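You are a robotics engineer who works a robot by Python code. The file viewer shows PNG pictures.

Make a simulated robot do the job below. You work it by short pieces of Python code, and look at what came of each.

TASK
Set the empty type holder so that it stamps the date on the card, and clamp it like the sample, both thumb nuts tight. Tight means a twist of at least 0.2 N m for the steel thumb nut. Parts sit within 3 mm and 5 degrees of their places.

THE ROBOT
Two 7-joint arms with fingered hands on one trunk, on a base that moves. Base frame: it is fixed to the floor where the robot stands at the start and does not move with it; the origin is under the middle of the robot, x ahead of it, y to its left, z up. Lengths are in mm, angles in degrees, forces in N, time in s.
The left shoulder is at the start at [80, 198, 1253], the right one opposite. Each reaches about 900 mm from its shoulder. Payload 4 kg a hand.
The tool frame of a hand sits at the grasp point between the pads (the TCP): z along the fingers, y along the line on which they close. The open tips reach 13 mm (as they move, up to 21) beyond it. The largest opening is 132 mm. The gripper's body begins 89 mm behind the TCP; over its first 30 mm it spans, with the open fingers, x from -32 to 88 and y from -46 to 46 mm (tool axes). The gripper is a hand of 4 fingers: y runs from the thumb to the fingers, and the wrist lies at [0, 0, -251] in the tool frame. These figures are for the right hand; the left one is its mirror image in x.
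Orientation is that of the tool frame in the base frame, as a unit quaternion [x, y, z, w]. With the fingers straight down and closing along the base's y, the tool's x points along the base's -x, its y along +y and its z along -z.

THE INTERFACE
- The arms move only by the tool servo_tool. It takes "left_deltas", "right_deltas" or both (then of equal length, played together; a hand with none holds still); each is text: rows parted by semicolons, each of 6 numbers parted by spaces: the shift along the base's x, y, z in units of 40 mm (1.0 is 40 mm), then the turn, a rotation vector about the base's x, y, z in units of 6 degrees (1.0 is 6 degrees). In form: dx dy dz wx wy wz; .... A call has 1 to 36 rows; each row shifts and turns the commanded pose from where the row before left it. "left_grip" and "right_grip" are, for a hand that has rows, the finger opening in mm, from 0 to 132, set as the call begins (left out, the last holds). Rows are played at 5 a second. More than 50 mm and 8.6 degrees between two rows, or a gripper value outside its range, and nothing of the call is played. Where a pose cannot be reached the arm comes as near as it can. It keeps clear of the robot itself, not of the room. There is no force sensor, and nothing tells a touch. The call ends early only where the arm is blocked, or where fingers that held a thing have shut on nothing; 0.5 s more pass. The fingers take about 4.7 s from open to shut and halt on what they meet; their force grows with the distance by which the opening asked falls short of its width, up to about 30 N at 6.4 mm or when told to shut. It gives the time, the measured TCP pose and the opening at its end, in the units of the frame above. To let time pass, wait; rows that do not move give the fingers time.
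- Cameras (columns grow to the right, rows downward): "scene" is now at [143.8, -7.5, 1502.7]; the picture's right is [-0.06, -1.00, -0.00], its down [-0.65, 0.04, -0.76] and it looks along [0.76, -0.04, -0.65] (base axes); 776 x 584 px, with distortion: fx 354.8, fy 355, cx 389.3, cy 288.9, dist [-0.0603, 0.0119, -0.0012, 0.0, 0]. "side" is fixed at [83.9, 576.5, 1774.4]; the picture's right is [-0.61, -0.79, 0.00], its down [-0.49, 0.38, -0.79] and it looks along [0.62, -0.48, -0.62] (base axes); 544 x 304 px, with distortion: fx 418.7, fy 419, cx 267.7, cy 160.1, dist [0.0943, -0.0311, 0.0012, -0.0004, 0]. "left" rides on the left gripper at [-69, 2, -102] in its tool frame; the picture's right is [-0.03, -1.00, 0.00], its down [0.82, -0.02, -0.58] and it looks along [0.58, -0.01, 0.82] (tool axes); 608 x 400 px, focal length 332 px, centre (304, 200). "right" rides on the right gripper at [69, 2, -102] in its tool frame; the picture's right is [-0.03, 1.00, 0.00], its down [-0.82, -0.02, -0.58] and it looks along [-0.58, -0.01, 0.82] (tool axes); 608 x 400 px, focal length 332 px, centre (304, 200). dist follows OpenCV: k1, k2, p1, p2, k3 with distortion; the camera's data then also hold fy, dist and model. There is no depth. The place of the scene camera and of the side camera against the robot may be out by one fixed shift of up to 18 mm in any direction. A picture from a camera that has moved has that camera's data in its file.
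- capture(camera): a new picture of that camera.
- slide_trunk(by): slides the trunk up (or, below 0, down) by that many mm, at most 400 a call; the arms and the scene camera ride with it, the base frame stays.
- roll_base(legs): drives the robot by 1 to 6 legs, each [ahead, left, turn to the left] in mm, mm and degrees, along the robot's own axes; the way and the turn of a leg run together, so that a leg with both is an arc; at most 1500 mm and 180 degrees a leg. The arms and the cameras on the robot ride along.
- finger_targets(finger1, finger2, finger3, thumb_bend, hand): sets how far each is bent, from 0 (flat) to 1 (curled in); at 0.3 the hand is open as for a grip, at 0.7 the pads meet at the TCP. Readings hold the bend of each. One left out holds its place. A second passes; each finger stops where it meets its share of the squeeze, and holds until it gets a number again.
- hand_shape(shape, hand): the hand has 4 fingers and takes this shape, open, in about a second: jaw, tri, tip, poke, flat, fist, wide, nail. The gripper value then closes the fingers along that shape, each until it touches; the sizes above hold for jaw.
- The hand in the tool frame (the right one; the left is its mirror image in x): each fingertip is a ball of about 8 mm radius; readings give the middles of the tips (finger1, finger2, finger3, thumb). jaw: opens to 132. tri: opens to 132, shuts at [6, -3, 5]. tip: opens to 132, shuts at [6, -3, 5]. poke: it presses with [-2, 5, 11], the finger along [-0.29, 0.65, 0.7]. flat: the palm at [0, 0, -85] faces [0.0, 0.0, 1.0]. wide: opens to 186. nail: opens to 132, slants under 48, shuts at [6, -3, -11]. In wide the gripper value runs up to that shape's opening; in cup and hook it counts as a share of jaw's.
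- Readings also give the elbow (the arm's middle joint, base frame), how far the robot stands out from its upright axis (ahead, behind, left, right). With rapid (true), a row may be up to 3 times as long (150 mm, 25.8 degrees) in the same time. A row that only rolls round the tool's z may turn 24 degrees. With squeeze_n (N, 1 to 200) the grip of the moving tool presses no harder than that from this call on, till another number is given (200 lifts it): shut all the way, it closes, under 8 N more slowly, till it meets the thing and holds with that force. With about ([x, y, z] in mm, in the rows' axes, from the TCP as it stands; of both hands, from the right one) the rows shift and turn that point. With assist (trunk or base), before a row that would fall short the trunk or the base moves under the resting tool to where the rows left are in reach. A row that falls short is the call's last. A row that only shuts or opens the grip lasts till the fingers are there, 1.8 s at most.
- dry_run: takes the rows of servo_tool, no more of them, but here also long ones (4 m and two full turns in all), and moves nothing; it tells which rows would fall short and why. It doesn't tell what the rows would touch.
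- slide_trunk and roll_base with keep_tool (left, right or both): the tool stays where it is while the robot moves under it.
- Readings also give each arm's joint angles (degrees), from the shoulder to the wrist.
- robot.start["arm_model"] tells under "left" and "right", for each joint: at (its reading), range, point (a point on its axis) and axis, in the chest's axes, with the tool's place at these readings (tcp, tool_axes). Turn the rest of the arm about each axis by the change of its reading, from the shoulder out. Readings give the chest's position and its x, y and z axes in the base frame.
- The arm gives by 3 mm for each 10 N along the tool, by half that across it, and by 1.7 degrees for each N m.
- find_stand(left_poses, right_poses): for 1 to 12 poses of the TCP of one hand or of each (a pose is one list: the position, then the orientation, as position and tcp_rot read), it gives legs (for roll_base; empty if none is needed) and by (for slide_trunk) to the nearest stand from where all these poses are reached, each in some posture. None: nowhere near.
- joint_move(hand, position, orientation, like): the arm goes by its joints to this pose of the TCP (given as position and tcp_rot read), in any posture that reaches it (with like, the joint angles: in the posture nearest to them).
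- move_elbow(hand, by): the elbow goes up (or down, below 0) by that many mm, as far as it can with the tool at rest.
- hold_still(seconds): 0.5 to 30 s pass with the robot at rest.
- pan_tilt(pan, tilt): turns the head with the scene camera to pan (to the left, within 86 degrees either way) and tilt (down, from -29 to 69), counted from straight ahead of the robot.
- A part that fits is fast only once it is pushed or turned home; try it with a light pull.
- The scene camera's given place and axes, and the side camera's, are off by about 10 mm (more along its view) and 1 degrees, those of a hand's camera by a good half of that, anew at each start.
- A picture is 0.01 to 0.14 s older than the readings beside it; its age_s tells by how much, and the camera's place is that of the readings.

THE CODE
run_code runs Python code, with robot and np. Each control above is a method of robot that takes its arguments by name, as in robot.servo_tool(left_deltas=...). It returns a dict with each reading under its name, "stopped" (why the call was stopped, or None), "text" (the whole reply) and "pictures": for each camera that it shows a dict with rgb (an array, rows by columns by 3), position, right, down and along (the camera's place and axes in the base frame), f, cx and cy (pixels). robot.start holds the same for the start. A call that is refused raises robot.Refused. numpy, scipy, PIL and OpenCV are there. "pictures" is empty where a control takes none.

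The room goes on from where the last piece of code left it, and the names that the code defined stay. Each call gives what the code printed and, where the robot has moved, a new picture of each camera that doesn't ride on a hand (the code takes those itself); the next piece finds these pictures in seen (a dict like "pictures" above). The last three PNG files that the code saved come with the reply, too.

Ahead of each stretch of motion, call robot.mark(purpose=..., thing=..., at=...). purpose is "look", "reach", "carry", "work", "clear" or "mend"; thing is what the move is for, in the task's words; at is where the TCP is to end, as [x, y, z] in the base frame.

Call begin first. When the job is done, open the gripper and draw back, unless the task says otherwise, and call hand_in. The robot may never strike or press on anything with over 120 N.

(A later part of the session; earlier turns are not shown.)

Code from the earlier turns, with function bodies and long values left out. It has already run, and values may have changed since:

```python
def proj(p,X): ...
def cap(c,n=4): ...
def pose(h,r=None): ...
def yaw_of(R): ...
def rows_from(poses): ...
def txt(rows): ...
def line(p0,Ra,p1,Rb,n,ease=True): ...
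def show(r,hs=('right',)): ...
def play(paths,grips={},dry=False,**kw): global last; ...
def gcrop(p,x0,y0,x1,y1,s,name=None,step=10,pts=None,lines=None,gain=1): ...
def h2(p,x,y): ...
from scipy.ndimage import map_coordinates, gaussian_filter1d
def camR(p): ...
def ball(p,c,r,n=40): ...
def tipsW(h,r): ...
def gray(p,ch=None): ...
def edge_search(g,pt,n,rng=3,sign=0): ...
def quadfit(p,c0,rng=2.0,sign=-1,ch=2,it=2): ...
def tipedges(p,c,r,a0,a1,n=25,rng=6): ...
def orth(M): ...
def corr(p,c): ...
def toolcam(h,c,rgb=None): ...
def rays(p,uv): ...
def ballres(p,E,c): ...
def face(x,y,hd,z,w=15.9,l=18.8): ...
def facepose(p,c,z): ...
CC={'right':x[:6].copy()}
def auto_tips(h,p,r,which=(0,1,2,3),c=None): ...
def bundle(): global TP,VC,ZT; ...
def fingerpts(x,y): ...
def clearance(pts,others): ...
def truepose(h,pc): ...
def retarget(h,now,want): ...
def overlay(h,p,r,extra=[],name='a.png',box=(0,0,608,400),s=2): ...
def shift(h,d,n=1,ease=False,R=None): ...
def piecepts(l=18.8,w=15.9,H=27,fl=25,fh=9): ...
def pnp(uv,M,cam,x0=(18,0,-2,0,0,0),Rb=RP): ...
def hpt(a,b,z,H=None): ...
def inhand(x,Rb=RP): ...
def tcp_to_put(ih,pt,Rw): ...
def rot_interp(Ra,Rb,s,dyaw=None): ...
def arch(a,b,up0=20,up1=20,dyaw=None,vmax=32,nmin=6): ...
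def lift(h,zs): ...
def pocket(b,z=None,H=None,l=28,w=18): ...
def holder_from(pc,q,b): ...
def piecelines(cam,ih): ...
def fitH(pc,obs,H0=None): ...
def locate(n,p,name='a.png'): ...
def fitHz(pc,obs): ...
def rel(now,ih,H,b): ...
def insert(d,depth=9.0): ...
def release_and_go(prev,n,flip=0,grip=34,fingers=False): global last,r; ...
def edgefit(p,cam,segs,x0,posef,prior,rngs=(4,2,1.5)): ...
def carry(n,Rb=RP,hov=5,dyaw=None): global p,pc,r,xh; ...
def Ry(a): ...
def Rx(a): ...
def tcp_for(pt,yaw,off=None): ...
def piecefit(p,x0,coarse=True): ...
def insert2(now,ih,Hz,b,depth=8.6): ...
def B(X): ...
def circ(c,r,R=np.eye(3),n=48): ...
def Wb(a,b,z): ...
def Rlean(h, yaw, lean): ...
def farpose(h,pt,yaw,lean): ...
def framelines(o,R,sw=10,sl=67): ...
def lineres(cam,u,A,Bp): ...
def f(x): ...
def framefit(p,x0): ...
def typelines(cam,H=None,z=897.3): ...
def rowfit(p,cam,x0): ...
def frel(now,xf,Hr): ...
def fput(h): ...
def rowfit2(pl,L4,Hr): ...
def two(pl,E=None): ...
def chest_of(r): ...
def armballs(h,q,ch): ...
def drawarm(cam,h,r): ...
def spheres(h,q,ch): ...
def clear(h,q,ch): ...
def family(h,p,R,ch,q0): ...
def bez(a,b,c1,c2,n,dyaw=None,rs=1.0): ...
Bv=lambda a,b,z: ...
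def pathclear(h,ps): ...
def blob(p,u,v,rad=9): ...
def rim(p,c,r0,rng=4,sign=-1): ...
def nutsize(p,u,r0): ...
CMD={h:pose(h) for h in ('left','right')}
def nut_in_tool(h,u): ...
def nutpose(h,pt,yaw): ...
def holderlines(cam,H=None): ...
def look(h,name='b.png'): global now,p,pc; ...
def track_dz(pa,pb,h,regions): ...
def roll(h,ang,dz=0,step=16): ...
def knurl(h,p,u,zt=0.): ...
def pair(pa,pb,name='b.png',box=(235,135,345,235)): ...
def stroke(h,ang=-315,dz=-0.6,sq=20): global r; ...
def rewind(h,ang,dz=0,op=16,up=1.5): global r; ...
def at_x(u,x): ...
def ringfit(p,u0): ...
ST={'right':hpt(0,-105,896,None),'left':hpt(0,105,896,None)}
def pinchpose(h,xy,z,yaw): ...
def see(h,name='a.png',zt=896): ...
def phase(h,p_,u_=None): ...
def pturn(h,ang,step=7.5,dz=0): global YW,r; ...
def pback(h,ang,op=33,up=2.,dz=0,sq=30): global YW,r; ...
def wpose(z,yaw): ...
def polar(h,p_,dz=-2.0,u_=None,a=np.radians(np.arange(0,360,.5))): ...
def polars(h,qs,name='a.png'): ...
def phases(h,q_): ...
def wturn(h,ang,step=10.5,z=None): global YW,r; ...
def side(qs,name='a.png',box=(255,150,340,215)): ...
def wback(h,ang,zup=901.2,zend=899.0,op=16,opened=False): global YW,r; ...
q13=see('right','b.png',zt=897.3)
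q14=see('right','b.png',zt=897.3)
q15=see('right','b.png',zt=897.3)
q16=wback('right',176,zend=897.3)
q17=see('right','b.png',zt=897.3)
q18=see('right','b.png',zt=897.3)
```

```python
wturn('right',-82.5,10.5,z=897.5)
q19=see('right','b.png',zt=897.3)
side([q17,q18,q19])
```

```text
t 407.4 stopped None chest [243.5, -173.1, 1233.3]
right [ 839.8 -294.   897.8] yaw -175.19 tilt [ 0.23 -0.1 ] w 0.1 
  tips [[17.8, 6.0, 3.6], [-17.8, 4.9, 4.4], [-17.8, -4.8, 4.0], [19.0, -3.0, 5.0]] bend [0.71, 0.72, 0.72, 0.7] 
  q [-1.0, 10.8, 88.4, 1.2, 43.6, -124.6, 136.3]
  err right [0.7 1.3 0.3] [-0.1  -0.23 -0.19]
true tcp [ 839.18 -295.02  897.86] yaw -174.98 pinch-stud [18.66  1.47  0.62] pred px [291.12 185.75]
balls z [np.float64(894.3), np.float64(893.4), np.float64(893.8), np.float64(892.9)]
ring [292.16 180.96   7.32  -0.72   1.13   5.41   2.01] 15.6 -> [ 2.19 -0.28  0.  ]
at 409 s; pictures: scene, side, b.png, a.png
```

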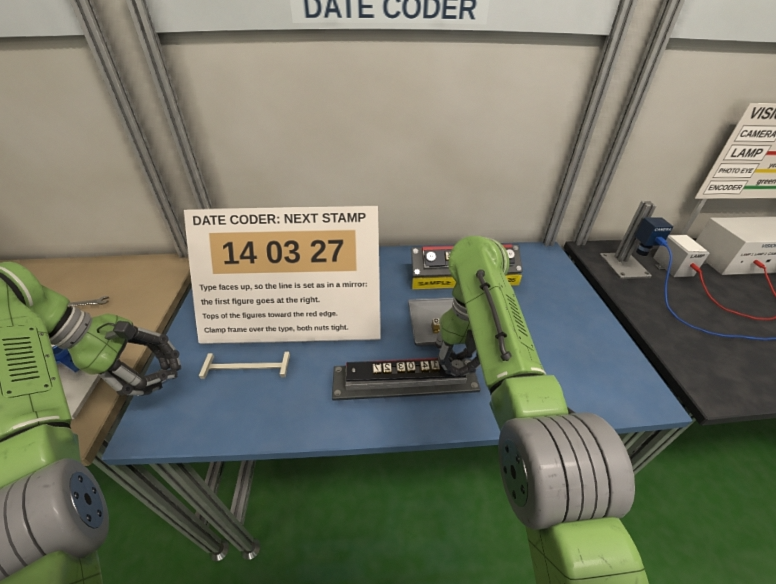

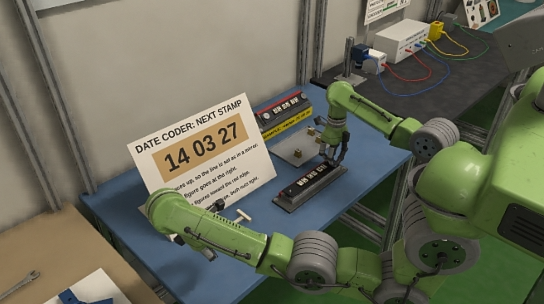

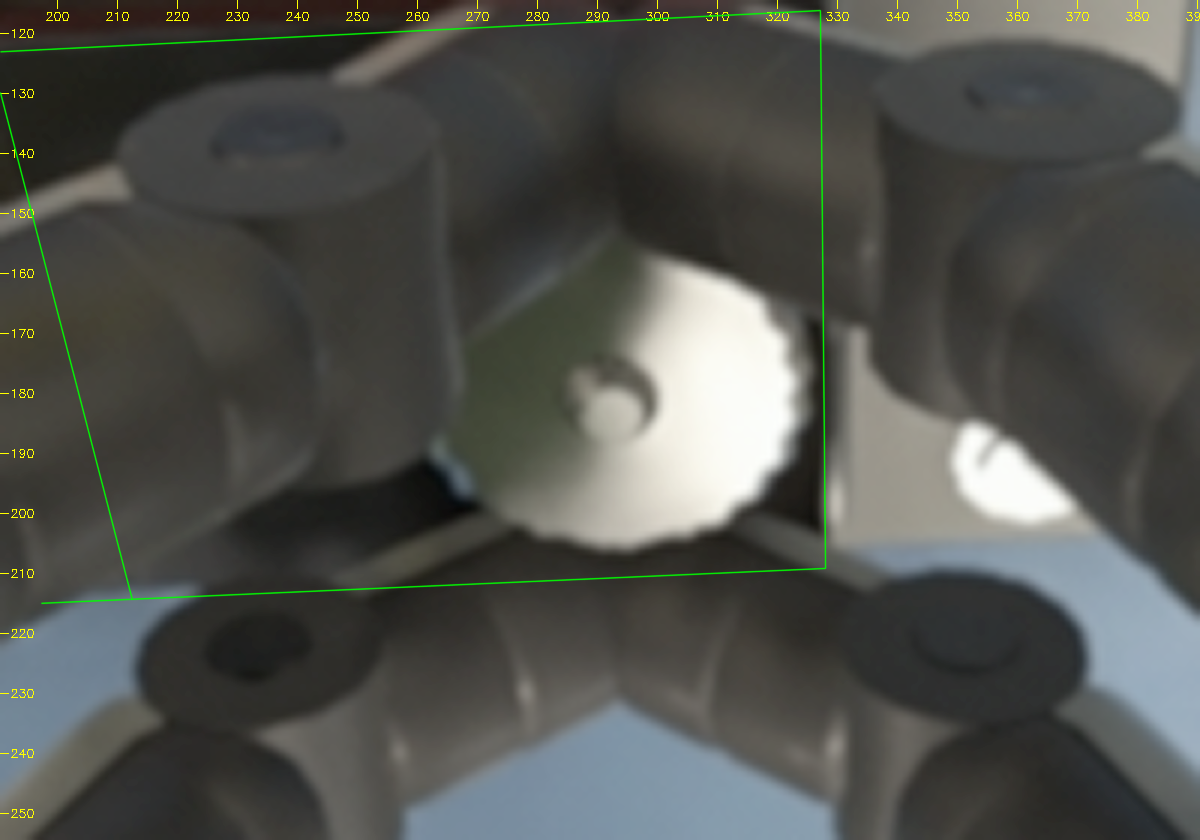

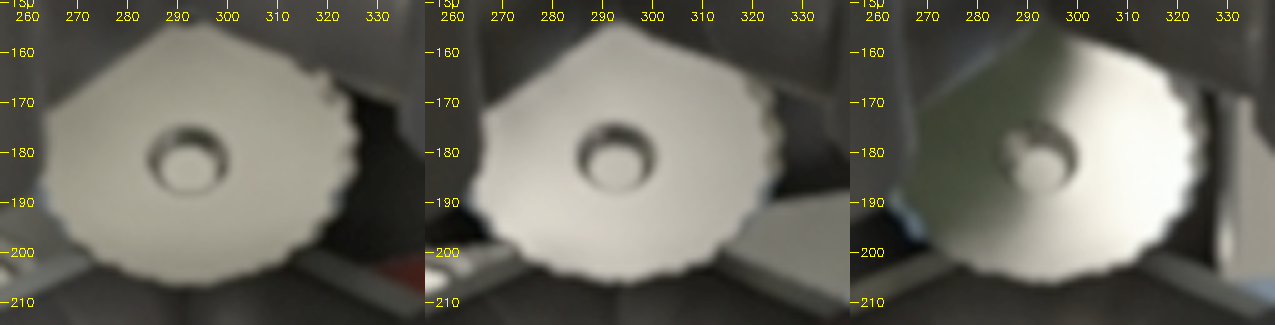

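```python
q20=wback('right',176,zend=897.0)
q21=see('right','b.png',zt=897.3)
wturn('right',-97.5,10.9,z=897.2)
q22=see('right','b.png',zt=897.3)
side([q20,q21,q22])
```

```text
t 412.0 stopped None chest [243.5, -173.5, 1233.3]
right [ 839.3 -295.4  898. ] yaw -175.07 tilt [ 0.23 -0.1 ] w 18.3 
  tips [[17.7, 15.7, 4.9], [-18.2, 16.7, 5.1], [-17.4, -15.1, 4.8], [19.1, -17.1, 5.3]] bend [0.65, 0.65, 0.65, 0.64] 
  q [-1.0, 11.0, 88.4, 1.1, 43.7, -124.8, 136.2]
  err right [ 0.2 -0.1  0.5] [-0.1  -0.23 -0.07]
t 412.7 stopped stopped in row 1 (right hand): the held thing left the tool; the commanded pose is now the measured one chest [243.6, -173.3, 1233.3]
right [ 839.8 -294.7  898.3] yaw -175.07 tilt [ 0.12 -0.11] w 15.5 
  tips [[18.3, 17.2, 6.9], [-17.7, 15.0, 5.2], [-17.8, -14.2, 4.4], [19.3, -15.3, 4.8]] bend [0.64, 0.66, 0.67, 0.65] 
  q [-1.1, 11.0, 88.3, 1.2, 43.7, -124.9, 136.3]
  err right [0.7 0.6 1.3] [   0.18   -0.17 -176.07]
clock: 412.7
left_position: [738.9, 238.3, 958.8]
left_tcp_rot: [0.699, 0.666, -0.083, 0.248]
left_gripper_width: 8.5
left_shape: jaw
left_bend: [0.71, 0.66, 0.61, 0.71]
left_fingertips: [[-18.6, 7.3, 4.2], [17.8, 15.3, 4.9], [17.6, -24.0, 5.0], [-17.8, -6.0, 4.4]]
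left_joint angles: [33.4, 12.1, 74.0, 26.5, 143.4, 159.1, 81.7]
left_elbow: [456.6, 162.3, 1096.2]
right_position: [839.8, -294.7, 898.3]
right_tcp_rot: [0.999, 0.043, 0.001, 0.001]
right_gripper_width: 15.5
right_shape: tip
right_bend: [0.64, 0.66, 0.67, 0.65]
right_fingertips: [[18.3, 17.2, 6.9], [-17.7, 15.0, 5.2], [-17.8, -14.2, 4.4], [19.3, -15.3, 4.8]]
right_joint angles: [-1.1, 11.0, 88.3, 1.2, 43.7, -124.9, 136.3]
right_elbow: [529.1, -336.9, 1132.3]
right joints allow a turn about the tool's z of: [30.0, -330.0]
trunk travel left (down, up): [-643.0, 197.0]
robot x, y, heading: [239.4, -174.4, 6.6]
stands out: [676.0, 275.0, 533.0, 275.0]
chest position: [243.6, -173.3, 1233.3]
chest axes: [[0.9936, 0.1129, -0.0025], [-0.1129, 0.9936, -0.0008], [0.0024, 0.0011, 1.0]]
head pan, tilt: [-3.3, 40.2]
stopped in row 1 (right hand): the held thing left the tool; the commanded pose is now the measured one
Traceback (most recent call last):
  File "code115", line 1, in <module>
    q20=wback('right',176,zend=897.0)
  File "code110", line 6, in wback
    assert not r['stopped'] and np.linalg.norm(pose(h)[0]-CMD[h][0])<4.5
           ^^^^^^^^^^^^^^^^^^^^^^^^^^^^^^^^^^^^^^^^^^^^^^^^^^^^^^^^^^^^^
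AssertionError
at 413 s; pictures: scene, side
```

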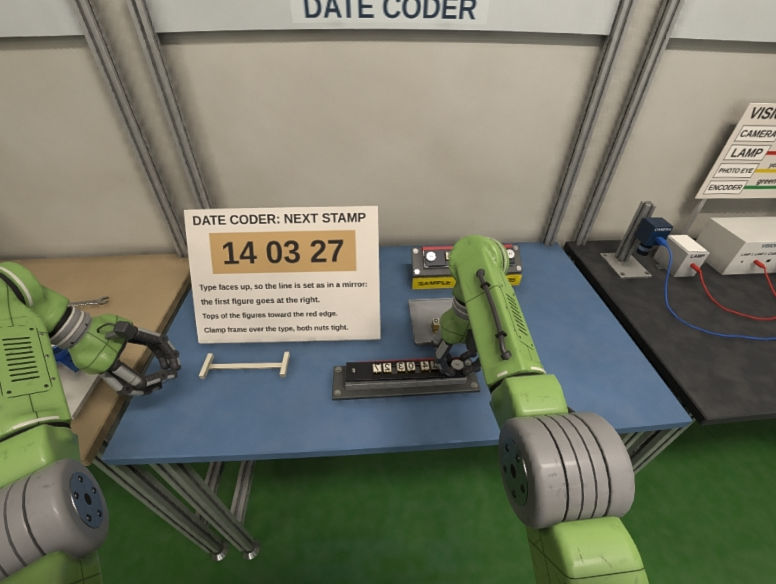

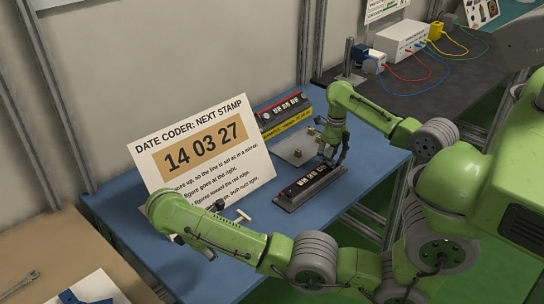

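```python
YW=-175.07;wxy=np.array([839.3,-295.1]);CMD['right']=wpose(898.0,YW)
q20=wback('right',176,zend=897.0,opened=True)
q21=see('right','b.png',zt=897.3)
wturn('right',-97.5,10.9,z=897.2)
q22=see('right','b.png',zt=897.3)
side([q20,q21,q22])
```

```text
t 417.5 stopped None chest [243.6, -173.1, 1233.3]
right [ 839.7 -294.6  898.4] yaw 1.15 tilt [-0.23 -0.  ] w 16.7 
  tips [[17.9, 15.9, 5.1], [-18.3, 16.3, 4.6], [-17.9, -15.5, 4.8], [19.0, -16.0, 4.4]] bend [0.65, 0.65, 0.65, 0.65] 
  q [-1.0, 10.5, 69.8, 31.0, 57.5, -144.6, -26.1]
  err right [0.4 0.5 1.4] [-0.    0.23  0.22]
t 420.1 stopped None chest [243.7, -173.3, 1233.2]
right [ 838.  -295.1  897.8] yaw 1.15 tilt [-0.23 -0.12] w 0.1 
  tips [[18.2, 6.1, 4.0], [-17.8, 4.5, 3.9], [-17.6, -5.6, 4.2], [18.9, -4.8, 5.3]] bend [0.71, 0.71, 0.71, 0.7] 
  q [-1.0, 10.7, 69.5, 30.8, 57.5, -144.6, -26.1]
  err right [-1.3  0.   0.8] [-0.12  0.23  0.22]
true tcp [ 839.04 -293.41  897.61] yaw 1.01 pinch-stud [-17.41   1.18   0.41] pred px [287.54 183.22]
balls z [np.float64(893.7), np.float64(893.6), np.float64(893.3), np.float64(892.4)]
ring [288.79 181.47   7.95  -0.35   2.51   5.34   0.88] 4.8 -> [-0.78  0.5   0.  ]
t 423.9 stopped None chest [243.4, -173.8, 1233.5]
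right [ 838.  -295.6  897.8] yaw -96.49 tilt [0.01 0.16] w 0.1 
  tips [[18.0, 3.1, 2.2], [-17.8, 4.5, 3.9], [-18.3, -2.0, 1.9], [18.8, -4.3, 4.1]] bend [0.73, 0.71, 0.73, 0.71] 
  q [-1.0, 10.1, 84.5, 8.5, 46.5, -129.1, 60.3]
  err right [-1.3 -0.5  0.6] [ 0.16 -0.01  0.08]
true tcp [ 838.64 -294.66  898.16] yaw -96.50 pinch-stud [ 2.23 18.14  0.9 ] pred px [291.12 184.34]
balls z [np.float64(896.0), np.float64(894.2), np.float64(896.2), np.float64(894.1)]
ring [290.5  181.2    7.72  -0.05   2.41   5.25   1.05] 6.0 -> [-0.03  1.44  0.  ]
at 425 s; pictures: scene, side, b.png, a.png
```

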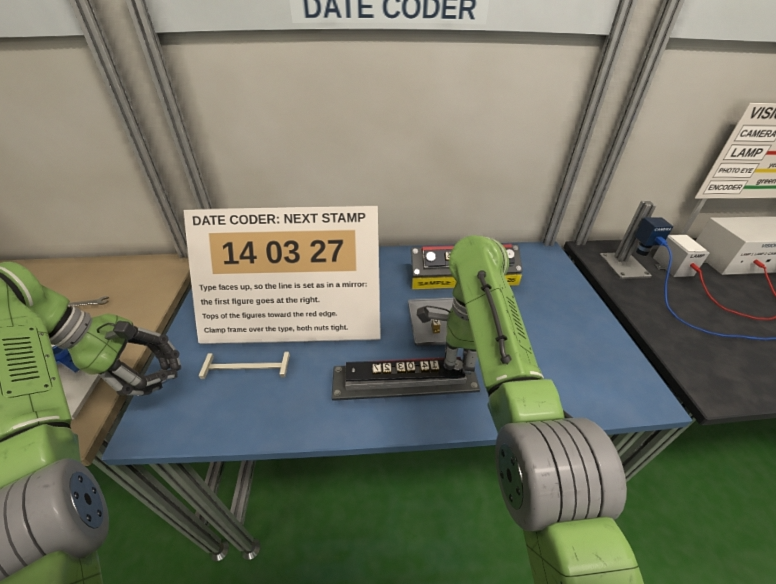

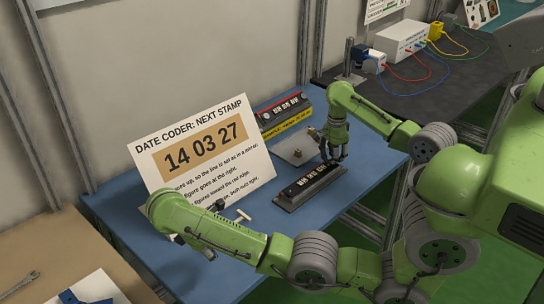

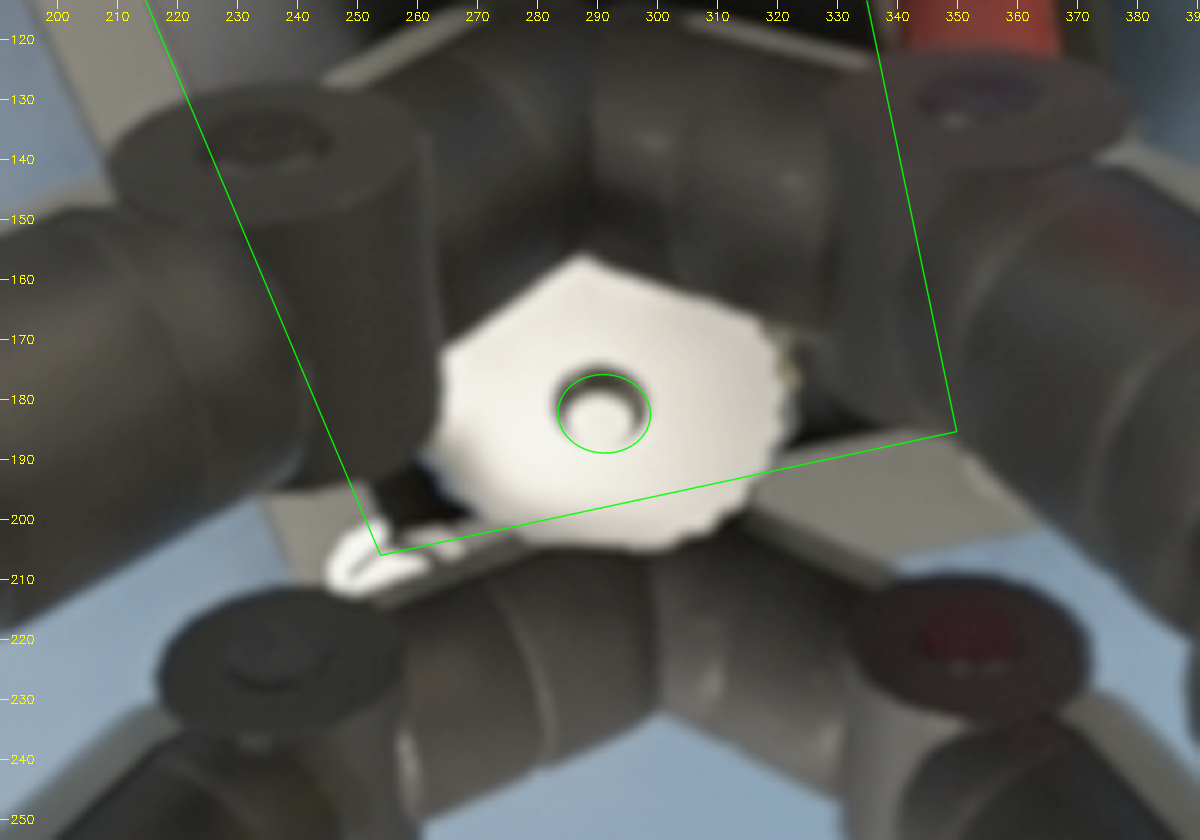

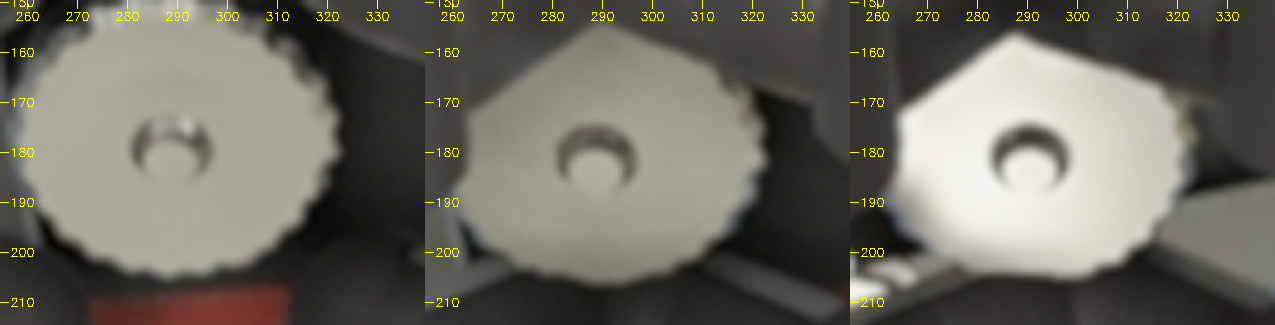

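```python
wturn('right',-37.5,7.5,z=897.1)
q23=see('right','b.png',zt=897.3)
side([q22,q23])
```

```text
t 428.6 stopped None chest [243.3, -173.8, 1233.5]
right [ 839.7 -295.1  898.3] yaw -133.33 tilt [0.11 0.05] w 0.1 
  tips [[18.2, 2.2, 3.6], [-17.8, 7.6, 4.8], [-18.0, -0.4, 0.1], [20.2, -5.7, 4.9]] bend [0.73, 0.71, 0.74, 0.7] 
  q [-1.0, 11.0, 88.3, 1.2, 43.7, -124.8, 94.7]
  err right [0.4 0.  1.2] [ 0.04 -0.11  0.74]
true tcp [ 837.59 -294.09  899.07] yaw -133.59 pinch-stud [11.55 13.86  1.77] pred px [294.64 182.44]
balls z [np.float64(895.5), np.float64(894.3), np.float64(899.0), np.float64(894.2)]
ring [291.55 179.46   7.54  -0.2    2.37   5.15   1.13] 5.2 -> [0.12 1.79 0.  ]
at 430 s; pictures: scene, side, b.png, a.png
```

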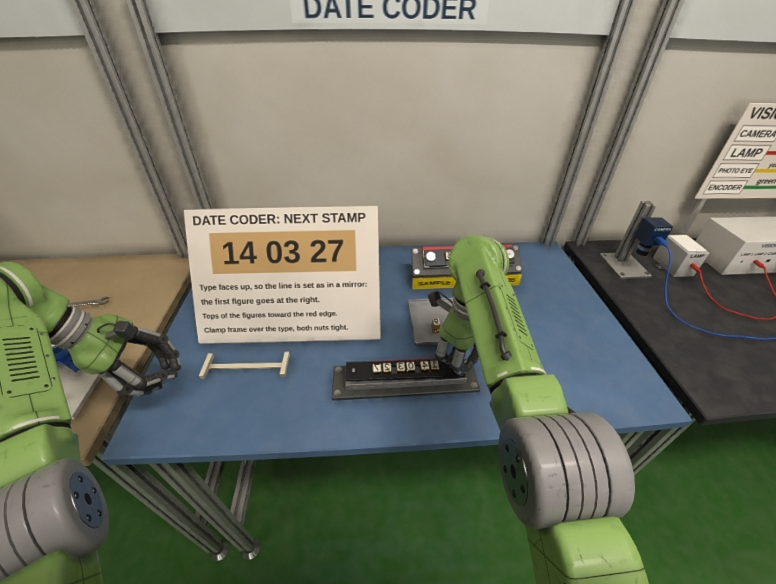

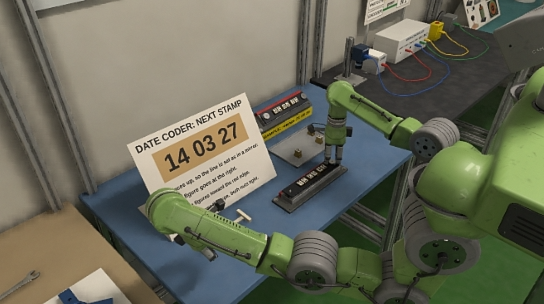

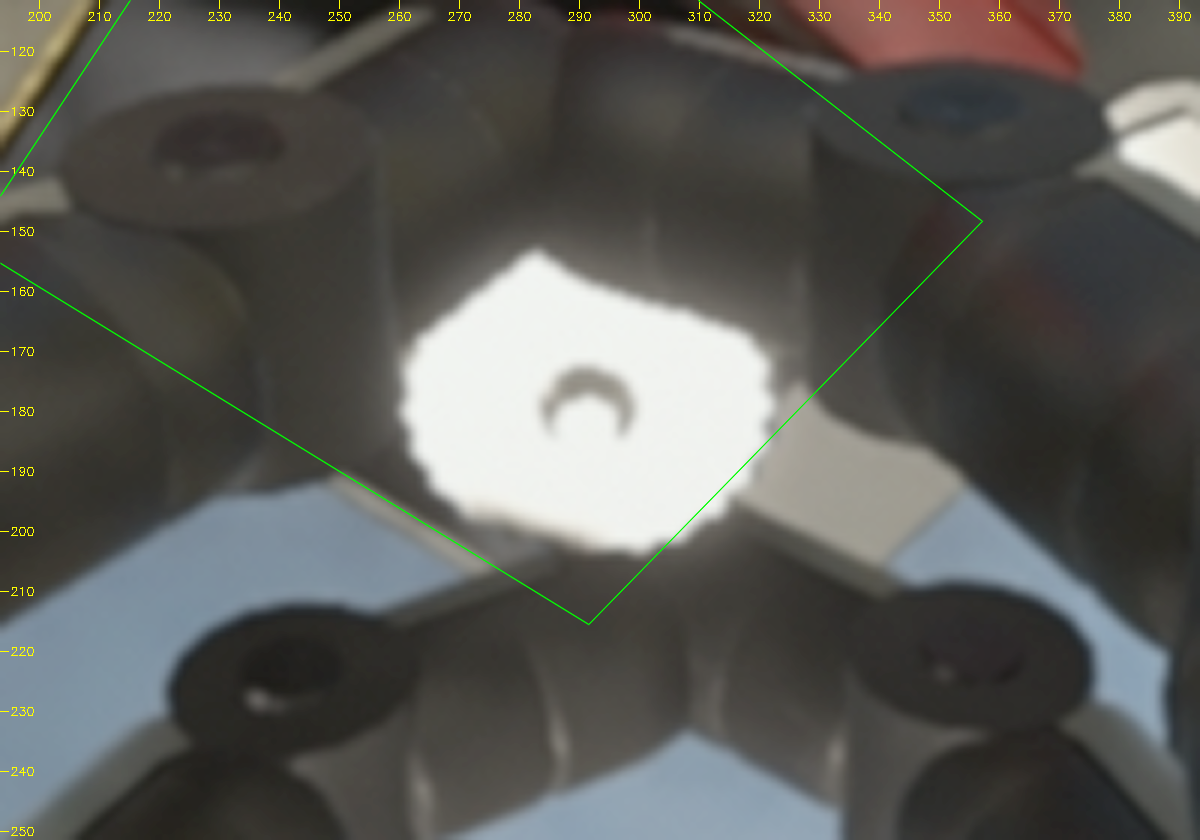

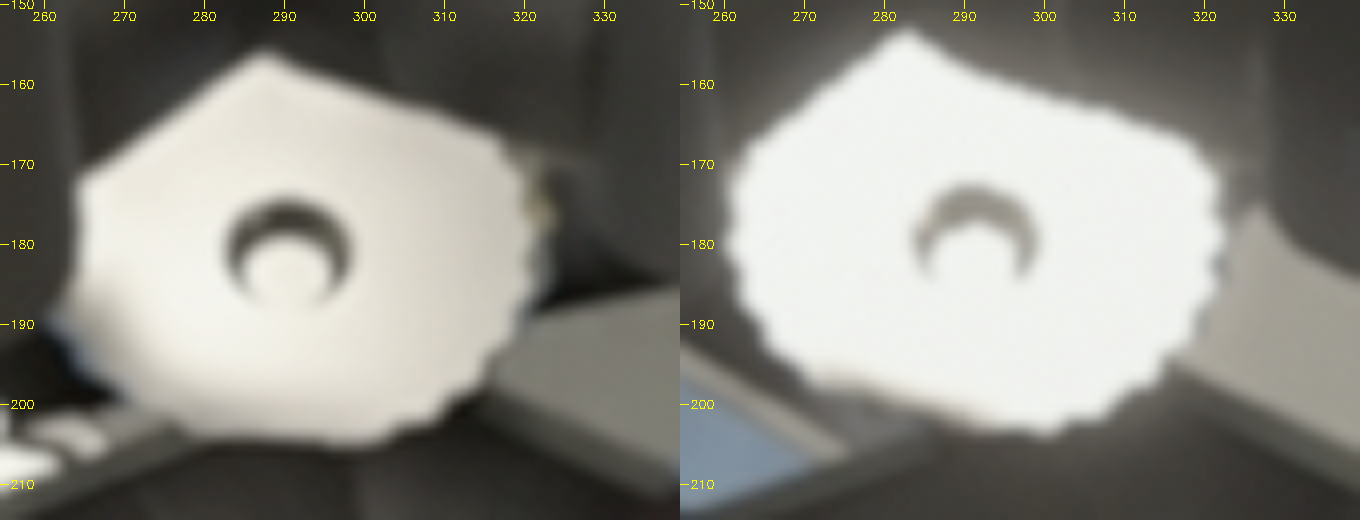

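```python
wturn('right',-12,4,z=896.9)
q24=see('right','b.png',zt=897.3)
side([q23,q24]);print(YW)
```

```text
t 433.0 stopped None chest [243.4, -174.1, 1233.5]
right [ 840.  -295.6  898.8] yaw -146.03 tilt [0.08 0.14] w 0.1 
  tips [[17.6, 3.9, 2.4], [-18.1, 8.1, 6.4], [-18.4, 1.1, 1.3], [20.2, -5.7, 4.9]] bend [0.73, 0.7, 0.75, 0.7] 
  q [-0.9, 11.2, 88.2, 1.1, 44.0, -125.0, 107.2]
  err right [ 0.7 -0.5  1.9] [ 0.14 -0.08  0.04]
true tcp [ 838.18 -296.24  901.06] yaw -146.07 pinch-stud [14.67  8.72  3.77] pred px [289.17 177.71]
balls z [np.float64(898.7), np.float64(894.6), np.float64(899.7), np.float64(896.2)]
ring [288.9  178.8    7.52  -0.04   2.25   5.27   1.14] 6.3 -> [-0.48 -0.17  0.  ]
-146.07
at 434 s; pictures: scene, side, b.png, a.png
```

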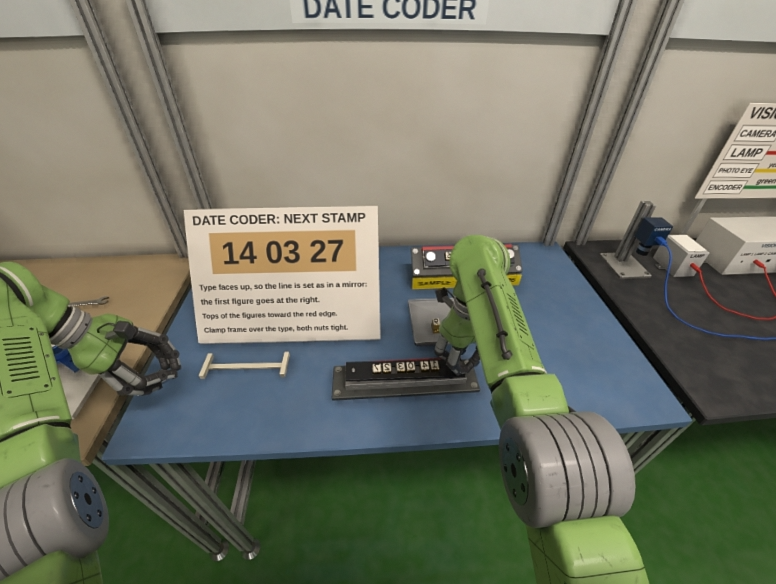

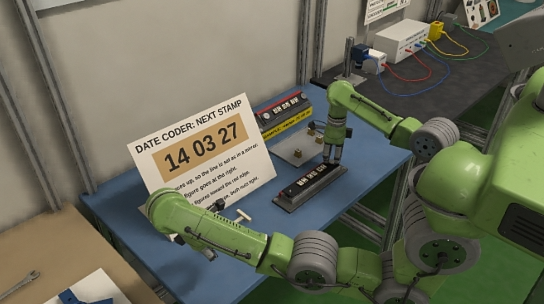

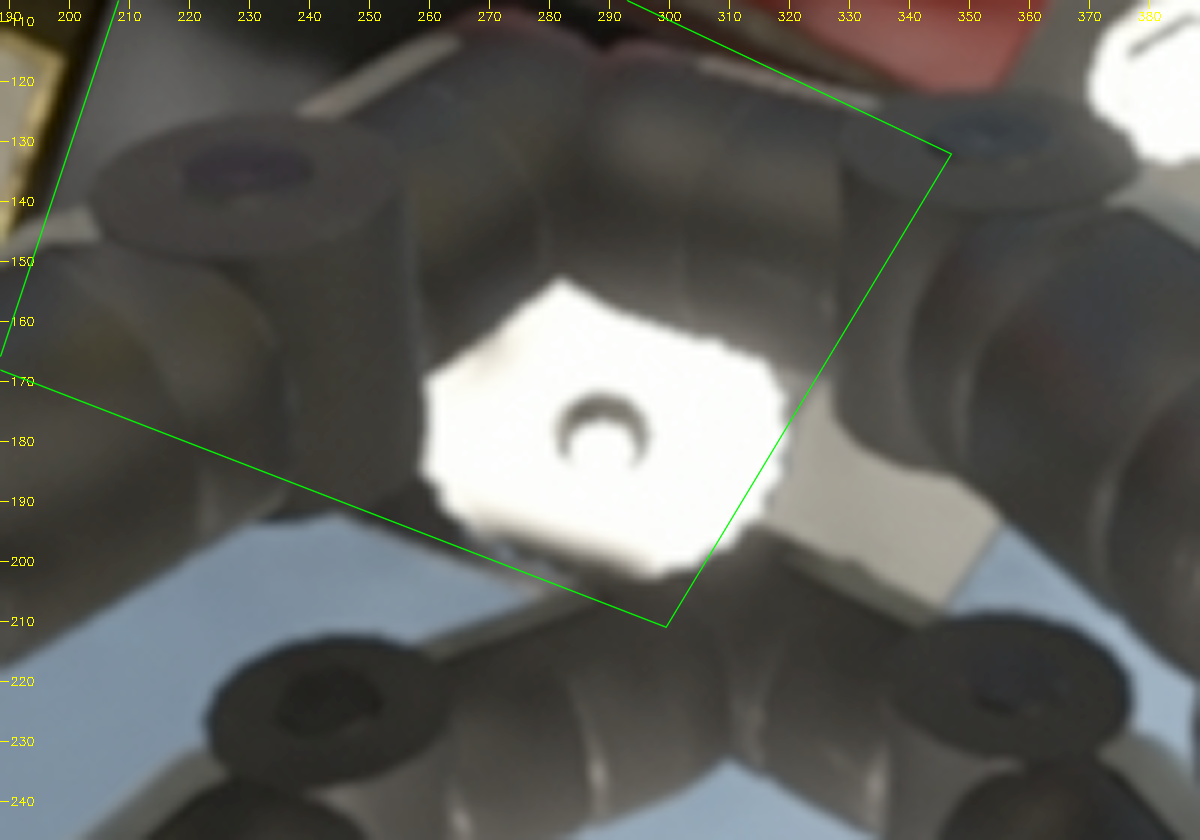

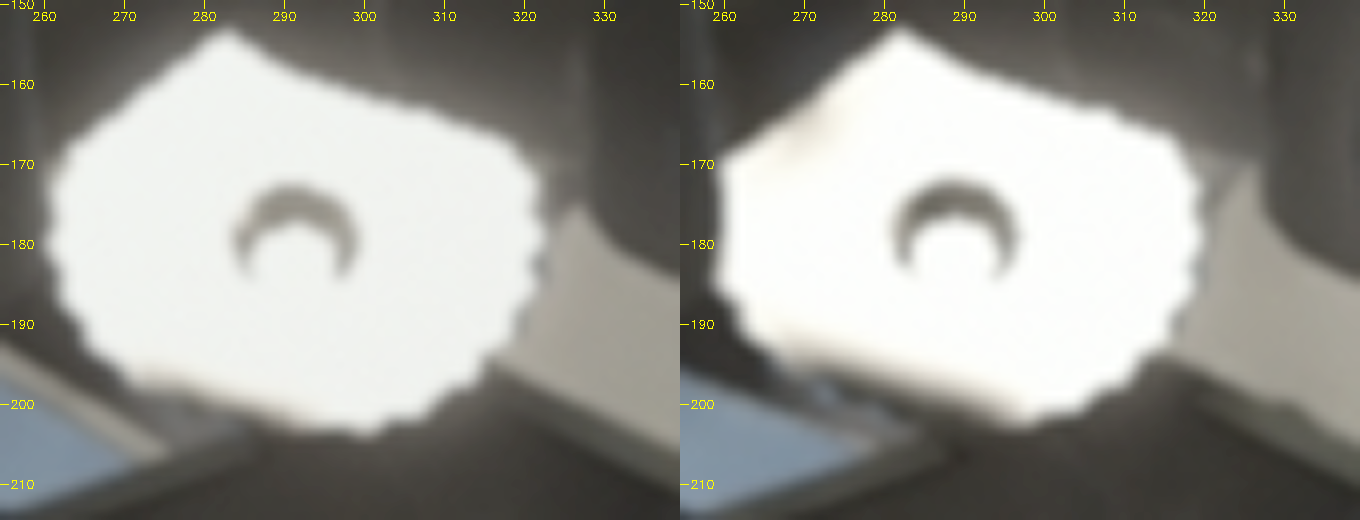

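```python
def kfit(h,p_,sect,u_=None,show_=False,zt=3.5):
    "knurl phase: in the tool frame and in the base frame; sect = picture sectors in degrees (0 right, 90 down)"
    t_=toolcam(h,CC[h]);c_=corr(p_,CC[h]);yw=yaw_of(truepose(h,c_)[1])
    if u_ is None: u_=ringfit(p_,proj(c_,ST[h])[0])[0][:2]
    d=rays(t_,np.array(u_,float))[0];c3=t_['position']+d*(zt-t_['position'][2])/d[2]
    sg=1 if h=='right' else -1
    g=gray(p_);a=np.radians(np.concatenate([np.arange(s0,s1,.75) for s0,s1 in sect]))
    dirs=np.stack([-np.sin(a)*sg,np.cos(a)*sg,0*a],1);rr=np.arange(10.3,14.2,.05)
    P_=np.array([map_coordinates(g,proj(t_,c3+r_*dirs).T[::-1],order=3) for r_ in rr])
    G=-np.gradient(gaussian_filter1d(P_,2,axis=0),axis=0);G=np.abs(G)**3
    e=(G*rr[:,None]).sum(0)/G.sum(0)
    out=[];i0=0
    for s0,s1 in sect:
        n=len(np.arange(s0,s1,.75));aa=a[i0:i0+n];ee=e[i0:i0+n];i0+=n;x=aa-aa.mean()
        A=np.stack([np.cos(24*aa),np.sin(24*aa),1+0*x,x,x*x],1);k=np.linalg.lstsq(A,ee,rcond=None)[0]
        ph=np.degrees(np.arctan2(k[1],k[0]))/24
        out.append('%d: hand %.1f base %.1f amp %.2f r %.1f rms %.2f'%((s0+s1)/2,ph%15,(yw-ph)%15,np.hypot(k[0],k[1]),k[2],np.std(ee-A@k)))
    print('yaw %.2f'%yw,' | '.join(out))
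kfit('right',q20,[(-20,25),(25,70),(70,110),(110,155),(155,200)],(288.9,180))
kfit('right',q21,[(-20,25),(25,70),(70,110),(110,150)])
kfit('right',q22,[(-20,25),(25,75)])
kfit('right',q23,[(-20,25),(25,75),(135,200)])
kfit('right',q24,[(-20,25),(25,75),(135,168)])
```

```text
yaw 1.16 2: hand 1.9 base 14.2 amp 0.19 r 12.6 rms 0.14 | 47: hand 3.5 base 12.6 amp 0.13 r 11.9 rms 0.08 | 90: hand 4.5 base 11.7 amp 0.18 r 11.8 rms 0.03 | 132: hand 5.9 base 10.3 amp 0.16 r 11.9 rms 0.05 | 177: hand 6.1 base 10.1 amp 0.17 r 12.0 rms 0.06
yaw 1.01 2: hand 1.7 base 14.3 amp 0.22 r 13.0 rms 0.06 | 47: hand 4.7 base 11.3 amp 0.14 r 12.2 rms 0.04 | 90: hand 4.7 base 11.3 amp 0.07 r 12.0 rms 0.05 | 130: hand 5.0 base 11.1 amp 0.17 r 12.1 rms 0.17
yaw -96.50 2: hand 9.9 base 13.6 amp 0.15 r 12.2 rms 0.08 | 50: hand 10.7 base 12.8 amp 0.20 r 12.1 rms 0.05
yaw -133.59 2: hand 0.2 base 1.2 amp 0.20 r 11.9 rms 0.04 | 50: hand 14.8 base 1.6 amp 0.21 r 12.0 rms 0.05 | 167: hand 14.4 base 2.0 amp 0.16 r 12.1 rms 0.03
yaw -146.07 2: hand 2.3 base 1.7 amp 0.16 r 11.9 rms 0.04 | 50: hand 1.9 base 2.1 amp 0.17 r 12.0 rms 0.03 | 151: hand 2.0 base 1.9 amp 0.16 r 11.9 rms 0.04
at 434 s; pictures: none, as the robot has not moved
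```

```python
r=play({'right':[CMD['right']]},{'right':16})
q25=cap('right',4)
r=play({'right':[CMD['right']]},{'right':0})
q26=see('right','b.png',zt=897.3)
wturn('right',-22.5,4.5,z=896.5)
q27=see('right','b.png',zt=897.3);print(YW)
side([q25,q26,q27])
gcrop(q27,0,0,608,400,2,'c.png',50,gain=1.4)
```

```text
t 437.5 stopped None chest [243.6, -173.6, 1233.5]
right [ 839.6 -294.6  899.4] yaw -146.17 tilt [0.15 0.29] w 16.2 
  tips [[17.0, 16.3, 5.9], [-18.2, 15.8, 4.9], [-17.9, -16.3, 4.6], [17.3, -14.7, 4.6]] bend [0.65, 0.65, 0.65, 0.65] 
  q [-0.9, 11.2, 88.2, 1.2, 44.0, -124.8, 107.3]
  err right [0.3 0.5 2.5] [ 0.29 -0.15 -0.1 ]
t 440.8 stopped None chest [243.6, -173.3, 1233.5]
right [ 839.1 -294.2  898.8] yaw -145.92 tilt [ 0.18 -0.19] w 0.0 
  tips [[17.8, 4.2, 4.2], [-18.4, 4.6, 3.3], [-17.9, -3.2, 3.6], [19.4, -1.7, 2.1]] bend [0.72, 0.72, 0.72, 0.71] 
  q [-1.0, 10.8, 88.3, 1.3, 43.6, -124.7, 107.2]
  err right [-0.2  0.9  1.9] [-0.19 -0.18  0.15]
true tcp [ 838.78 -295.31  898.83] yaw -145.95 pinch-stud [15.25  9.68  1.57] pred px [290.22 182.95]
balls z [np.float64(894.7), np.float64(895.5), np.float64(895.2), np.float64(896.8)]
ring [291.14 181.11   7.5   -0.06   2.31   5.24   1.16] 5.6 -> [0.9  0.14 0.  ]
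t 443.9 stopped None chest [243.4, -173.5, 1233.5]
right [ 838.3 -294.4  898. ] yaw -168.07 tilt [-0.11 -0.01] w 0.0 
  tips [[17.8, 4.2, 4.2], [-18.4, 4.6, 3.3], [-18.5, -4.6, 5.1], [18.9, -4.8, 4.5]] bend [0.72, 0.72, 0.71, 0.7] 
  q [-1.1, 11.3, 88.0, 1.1, 43.9, -125.0, 129.5]
  err right [-1.   0.7  1.5] [-0.01  0.11  0.5 ]
true tcp [ 838.84 -294.14  898.34] yaw -168.00 pinch-stud [17.99  4.52  1.03] pred px [293.33 184.63]
balls z [np.float64(894.1), np.float64(895.1), np.float64(893.3), np.float64(893.8)]
ring [293.55 180.71   7.77  -0.37   2.41   5.29   0.95] 9.7 -> [1.77 0.23 0.  ]
-168.57
at 445 s; pictures: scene, side, b.png, a.png, c.png
```

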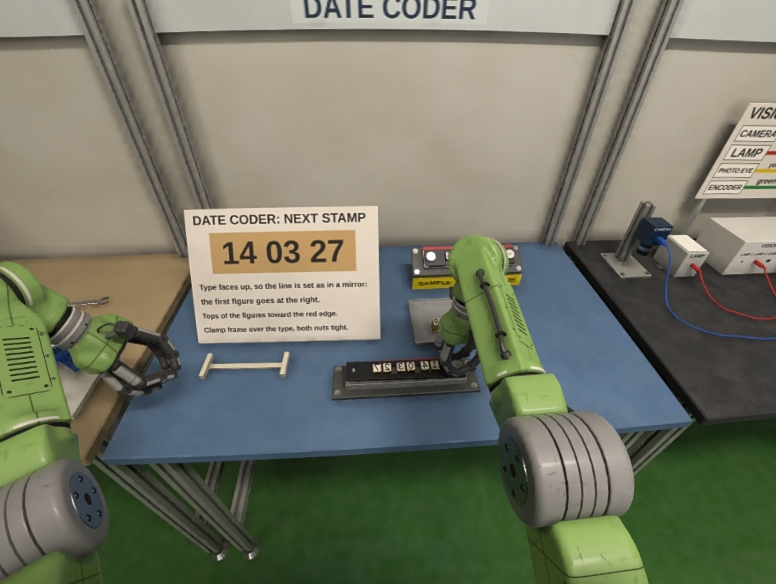

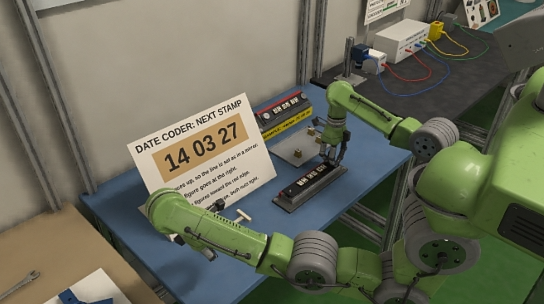

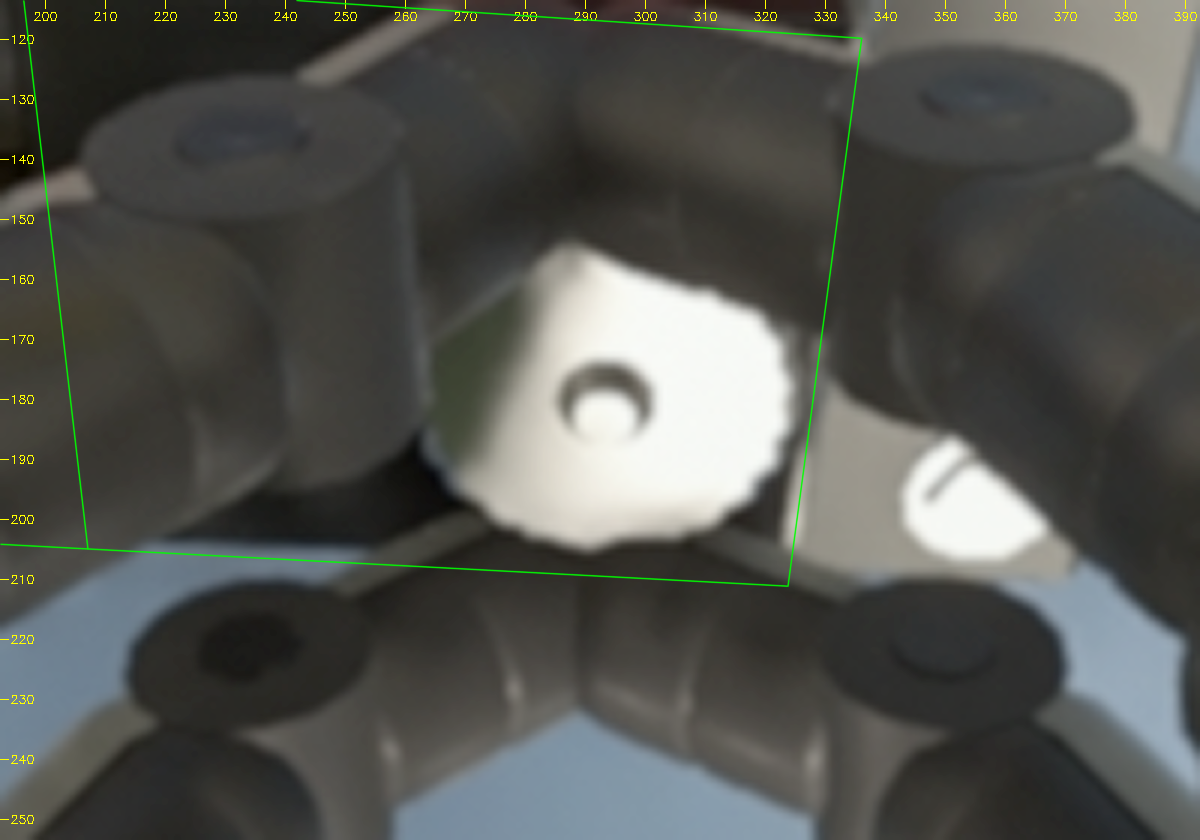

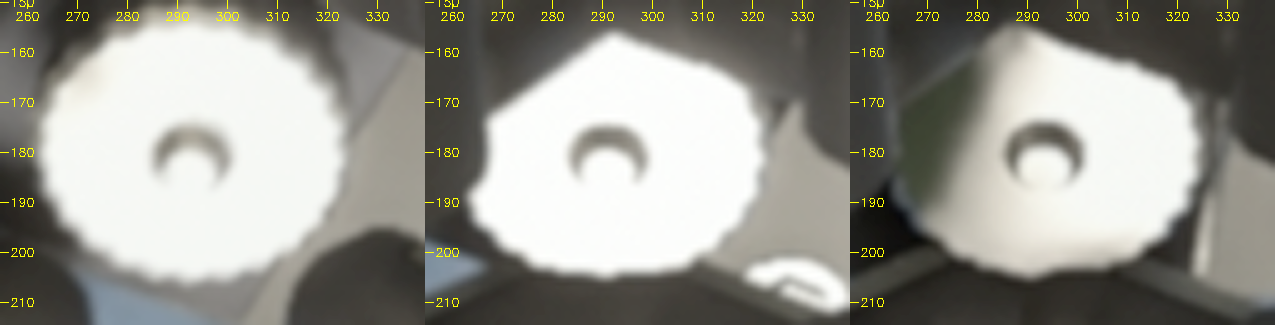

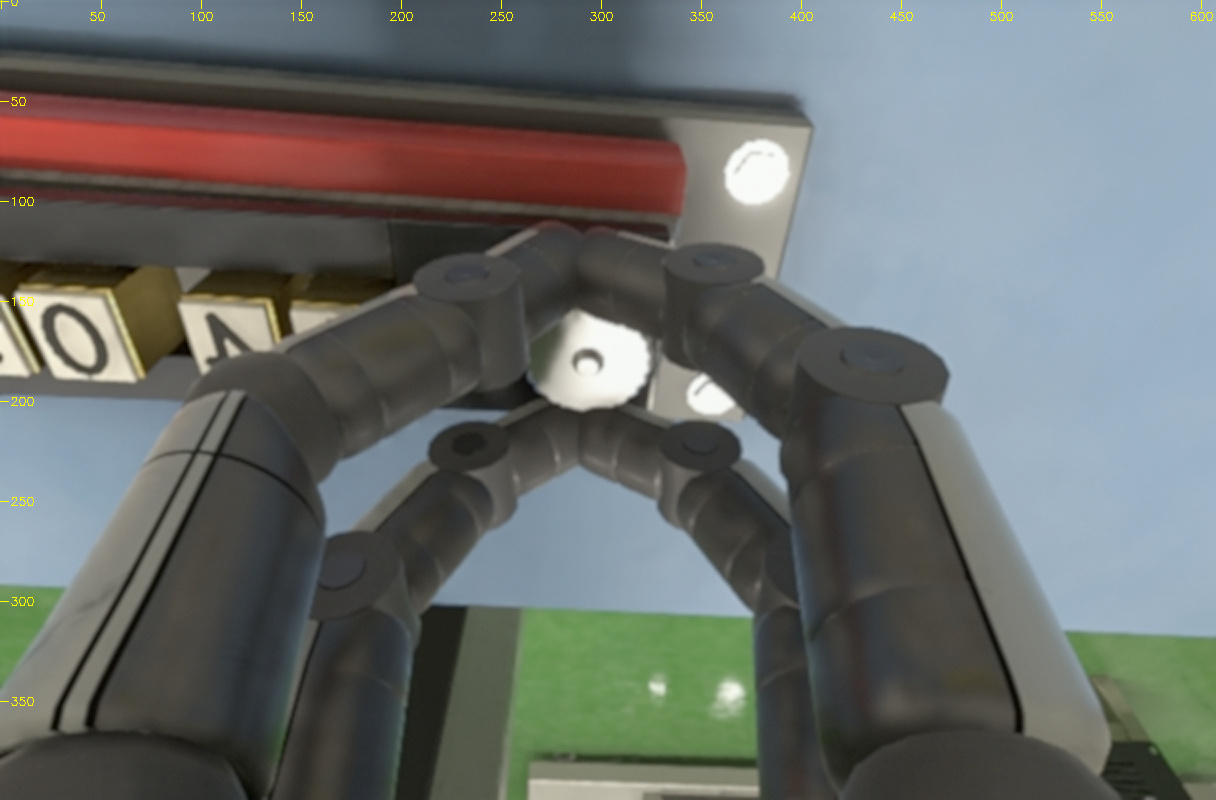

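```python
kfit('right',q25,[(-20,25),(25,70),(70,110),(110,155),(155,200)],(293,181))
kfit('right',q26,[(-20,25),(15,55),(120,162)])
kfit('right',q27,[(-20,25),(15,55),(85,125),(110,160)])
```

```text
yaw -146.05 2: hand 2.5 base 1.4 amp 0.15 r 11.8 rms 0.05 | 47: hand 3.4 base 0.6 amp 0.18 r 12.2 rms 0.19 | 90: hand 2.8 base 1.2 amp 0.19 r 11.9 rms 0.03 | 132: hand 1.3 base 2.6 amp 0.14 r 11.9 rms 0.03 | 177: hand 0.9 base 3.0 amp 0.12 r 11.9 rms 0.02
yaw -145.95 2: hand 1.5 base 2.5 amp 0.18 r 12.0 rms 0.02 | 35: hand 1.6 base 2.5 amp 0.13 r 11.9 rms 0.03 | 141: hand 1.7 base 2.3 amp 0.18 r 12.1 rms 0.02
yaw -168.00 2: hand 9.2 base 2.8 amp 0.15 r 12.0 rms 0.04 | 35: hand 10.0 base 2.0 amp 0.22 r 12.1 rms 0.10 | 105: hand 8.2 base 3.8 amp 0.04 r 11.7 rms 0.11 | 135: hand 11.2 base 0.8 amp 0.10 r 11.9 rms 0.09
at 445 s; pictures: none, as the robot has not moved
```

```python
q27b=cap('right',6)
robot.mark(purpose="clear",thing="right thumb nut",at=[790,-480,985])
r=play({'right':[CMD['right']]},{'right':16})
robot.capture(camera='right');robot.capture(camera='right')
q28=cap('right',6)
def edge_line(p_,pts,w=5):
    g=gray(p_);out=[]
    for (u0,v0,u1,v1) in pts:
        for u in range(u0,u1):
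            v=v0+(v1-v0)*(u-u0)/(u1-u0);vs=np.arange(v-w,v+w,.1)
            pr_=map_coordinates(g,[vs,u+0*vs],order=3);G=np.abs(np.gradient(gaussian_filter1d(pr_,5)))**4
            out.append((u,(G*vs).sum()/G.sum()))
    return np.array(out)
def plane_n(p_,pts,h='right'):
    d=rays(toolcam(h,CC[h]),edge_line(p_,pts));n=np.linalg.svd(d)[2][-1];return n*np.sign(n[0])
E1=[(2,293,28,294),(548,314,605,317)];E2=[(5,45,120,54),(130,55,320,69)]
def ydir(p_):
    v=np.cross(plane_n(p_,E1),plane_n(p_,E2));v*=np.sign(v[1]);v/=np.linalg.norm(v)
    return np.degrees([np.arctan2(v[0],v[1]),v[2]]).round(3),[np.degrees(np.arctan2(n_[1],n_[0])).round(3) for n_ in (plane_n(p_,E1),plane_n(p_,E2))]
for q_ in (q27,q27b,q28): print(ydir(q_),yaw_of(truepose('right',corr(q_,CC['right']))[1]))
kfit('right',q28,[(-20,25),(25,70),(70,110),(110,155),(155,200)])
side([q27b,q28])
```

```text
t 450.7 stopped None chest [243.1, -173.4, 1233.5]
right [ 839.1 -294.   898.1] yaw -168.18 tilt [0.1  0.13] w 16.8 
  tips [[18.0, 17.3, 7.2], [-18.3, 16.9, 5.3], [-18.0, -16.0, 5.5], [18.2, -16.0, 5.3]] bend [0.65, 0.65, 0.65, 0.65] 
  q [-1.0, 11.3, 88.1, 1.1, 44.0, -124.9, 129.6]
  err right [-0.2  1.1  1.6] [ 0.13 -0.1   0.39]
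(array([-4.86, -0.33]), [np.float64(5.291), np.float64(4.941)]) -168.00269437866993
(array([-4.86, -0.33]), [np.float64(5.293), np.float64(4.94)]) -168.00269437866993
(array([-4.73, -0.53]), [np.float64(5.417), np.float64(4.854)]) -168.20758149453812
yaw -168.21 2: hand 9.4 base 2.4 amp 0.16 r 12.1 rms 0.04 | 47: hand 9.3 base 2.5 amp 0.18 r 12.0 rms 0.02 | 90: hand 9.0 base 2.8 amp 0.16 r 11.7 rms 0.01 | 132: hand 9.5 base 2.3 amp 0.18 r 11.6 rms 0.02 | 177: hand 12.8 base 14.0 amp 0.13 r 12.0 rms 0.55
at 454 s; pictures: scene, side, a.png
```

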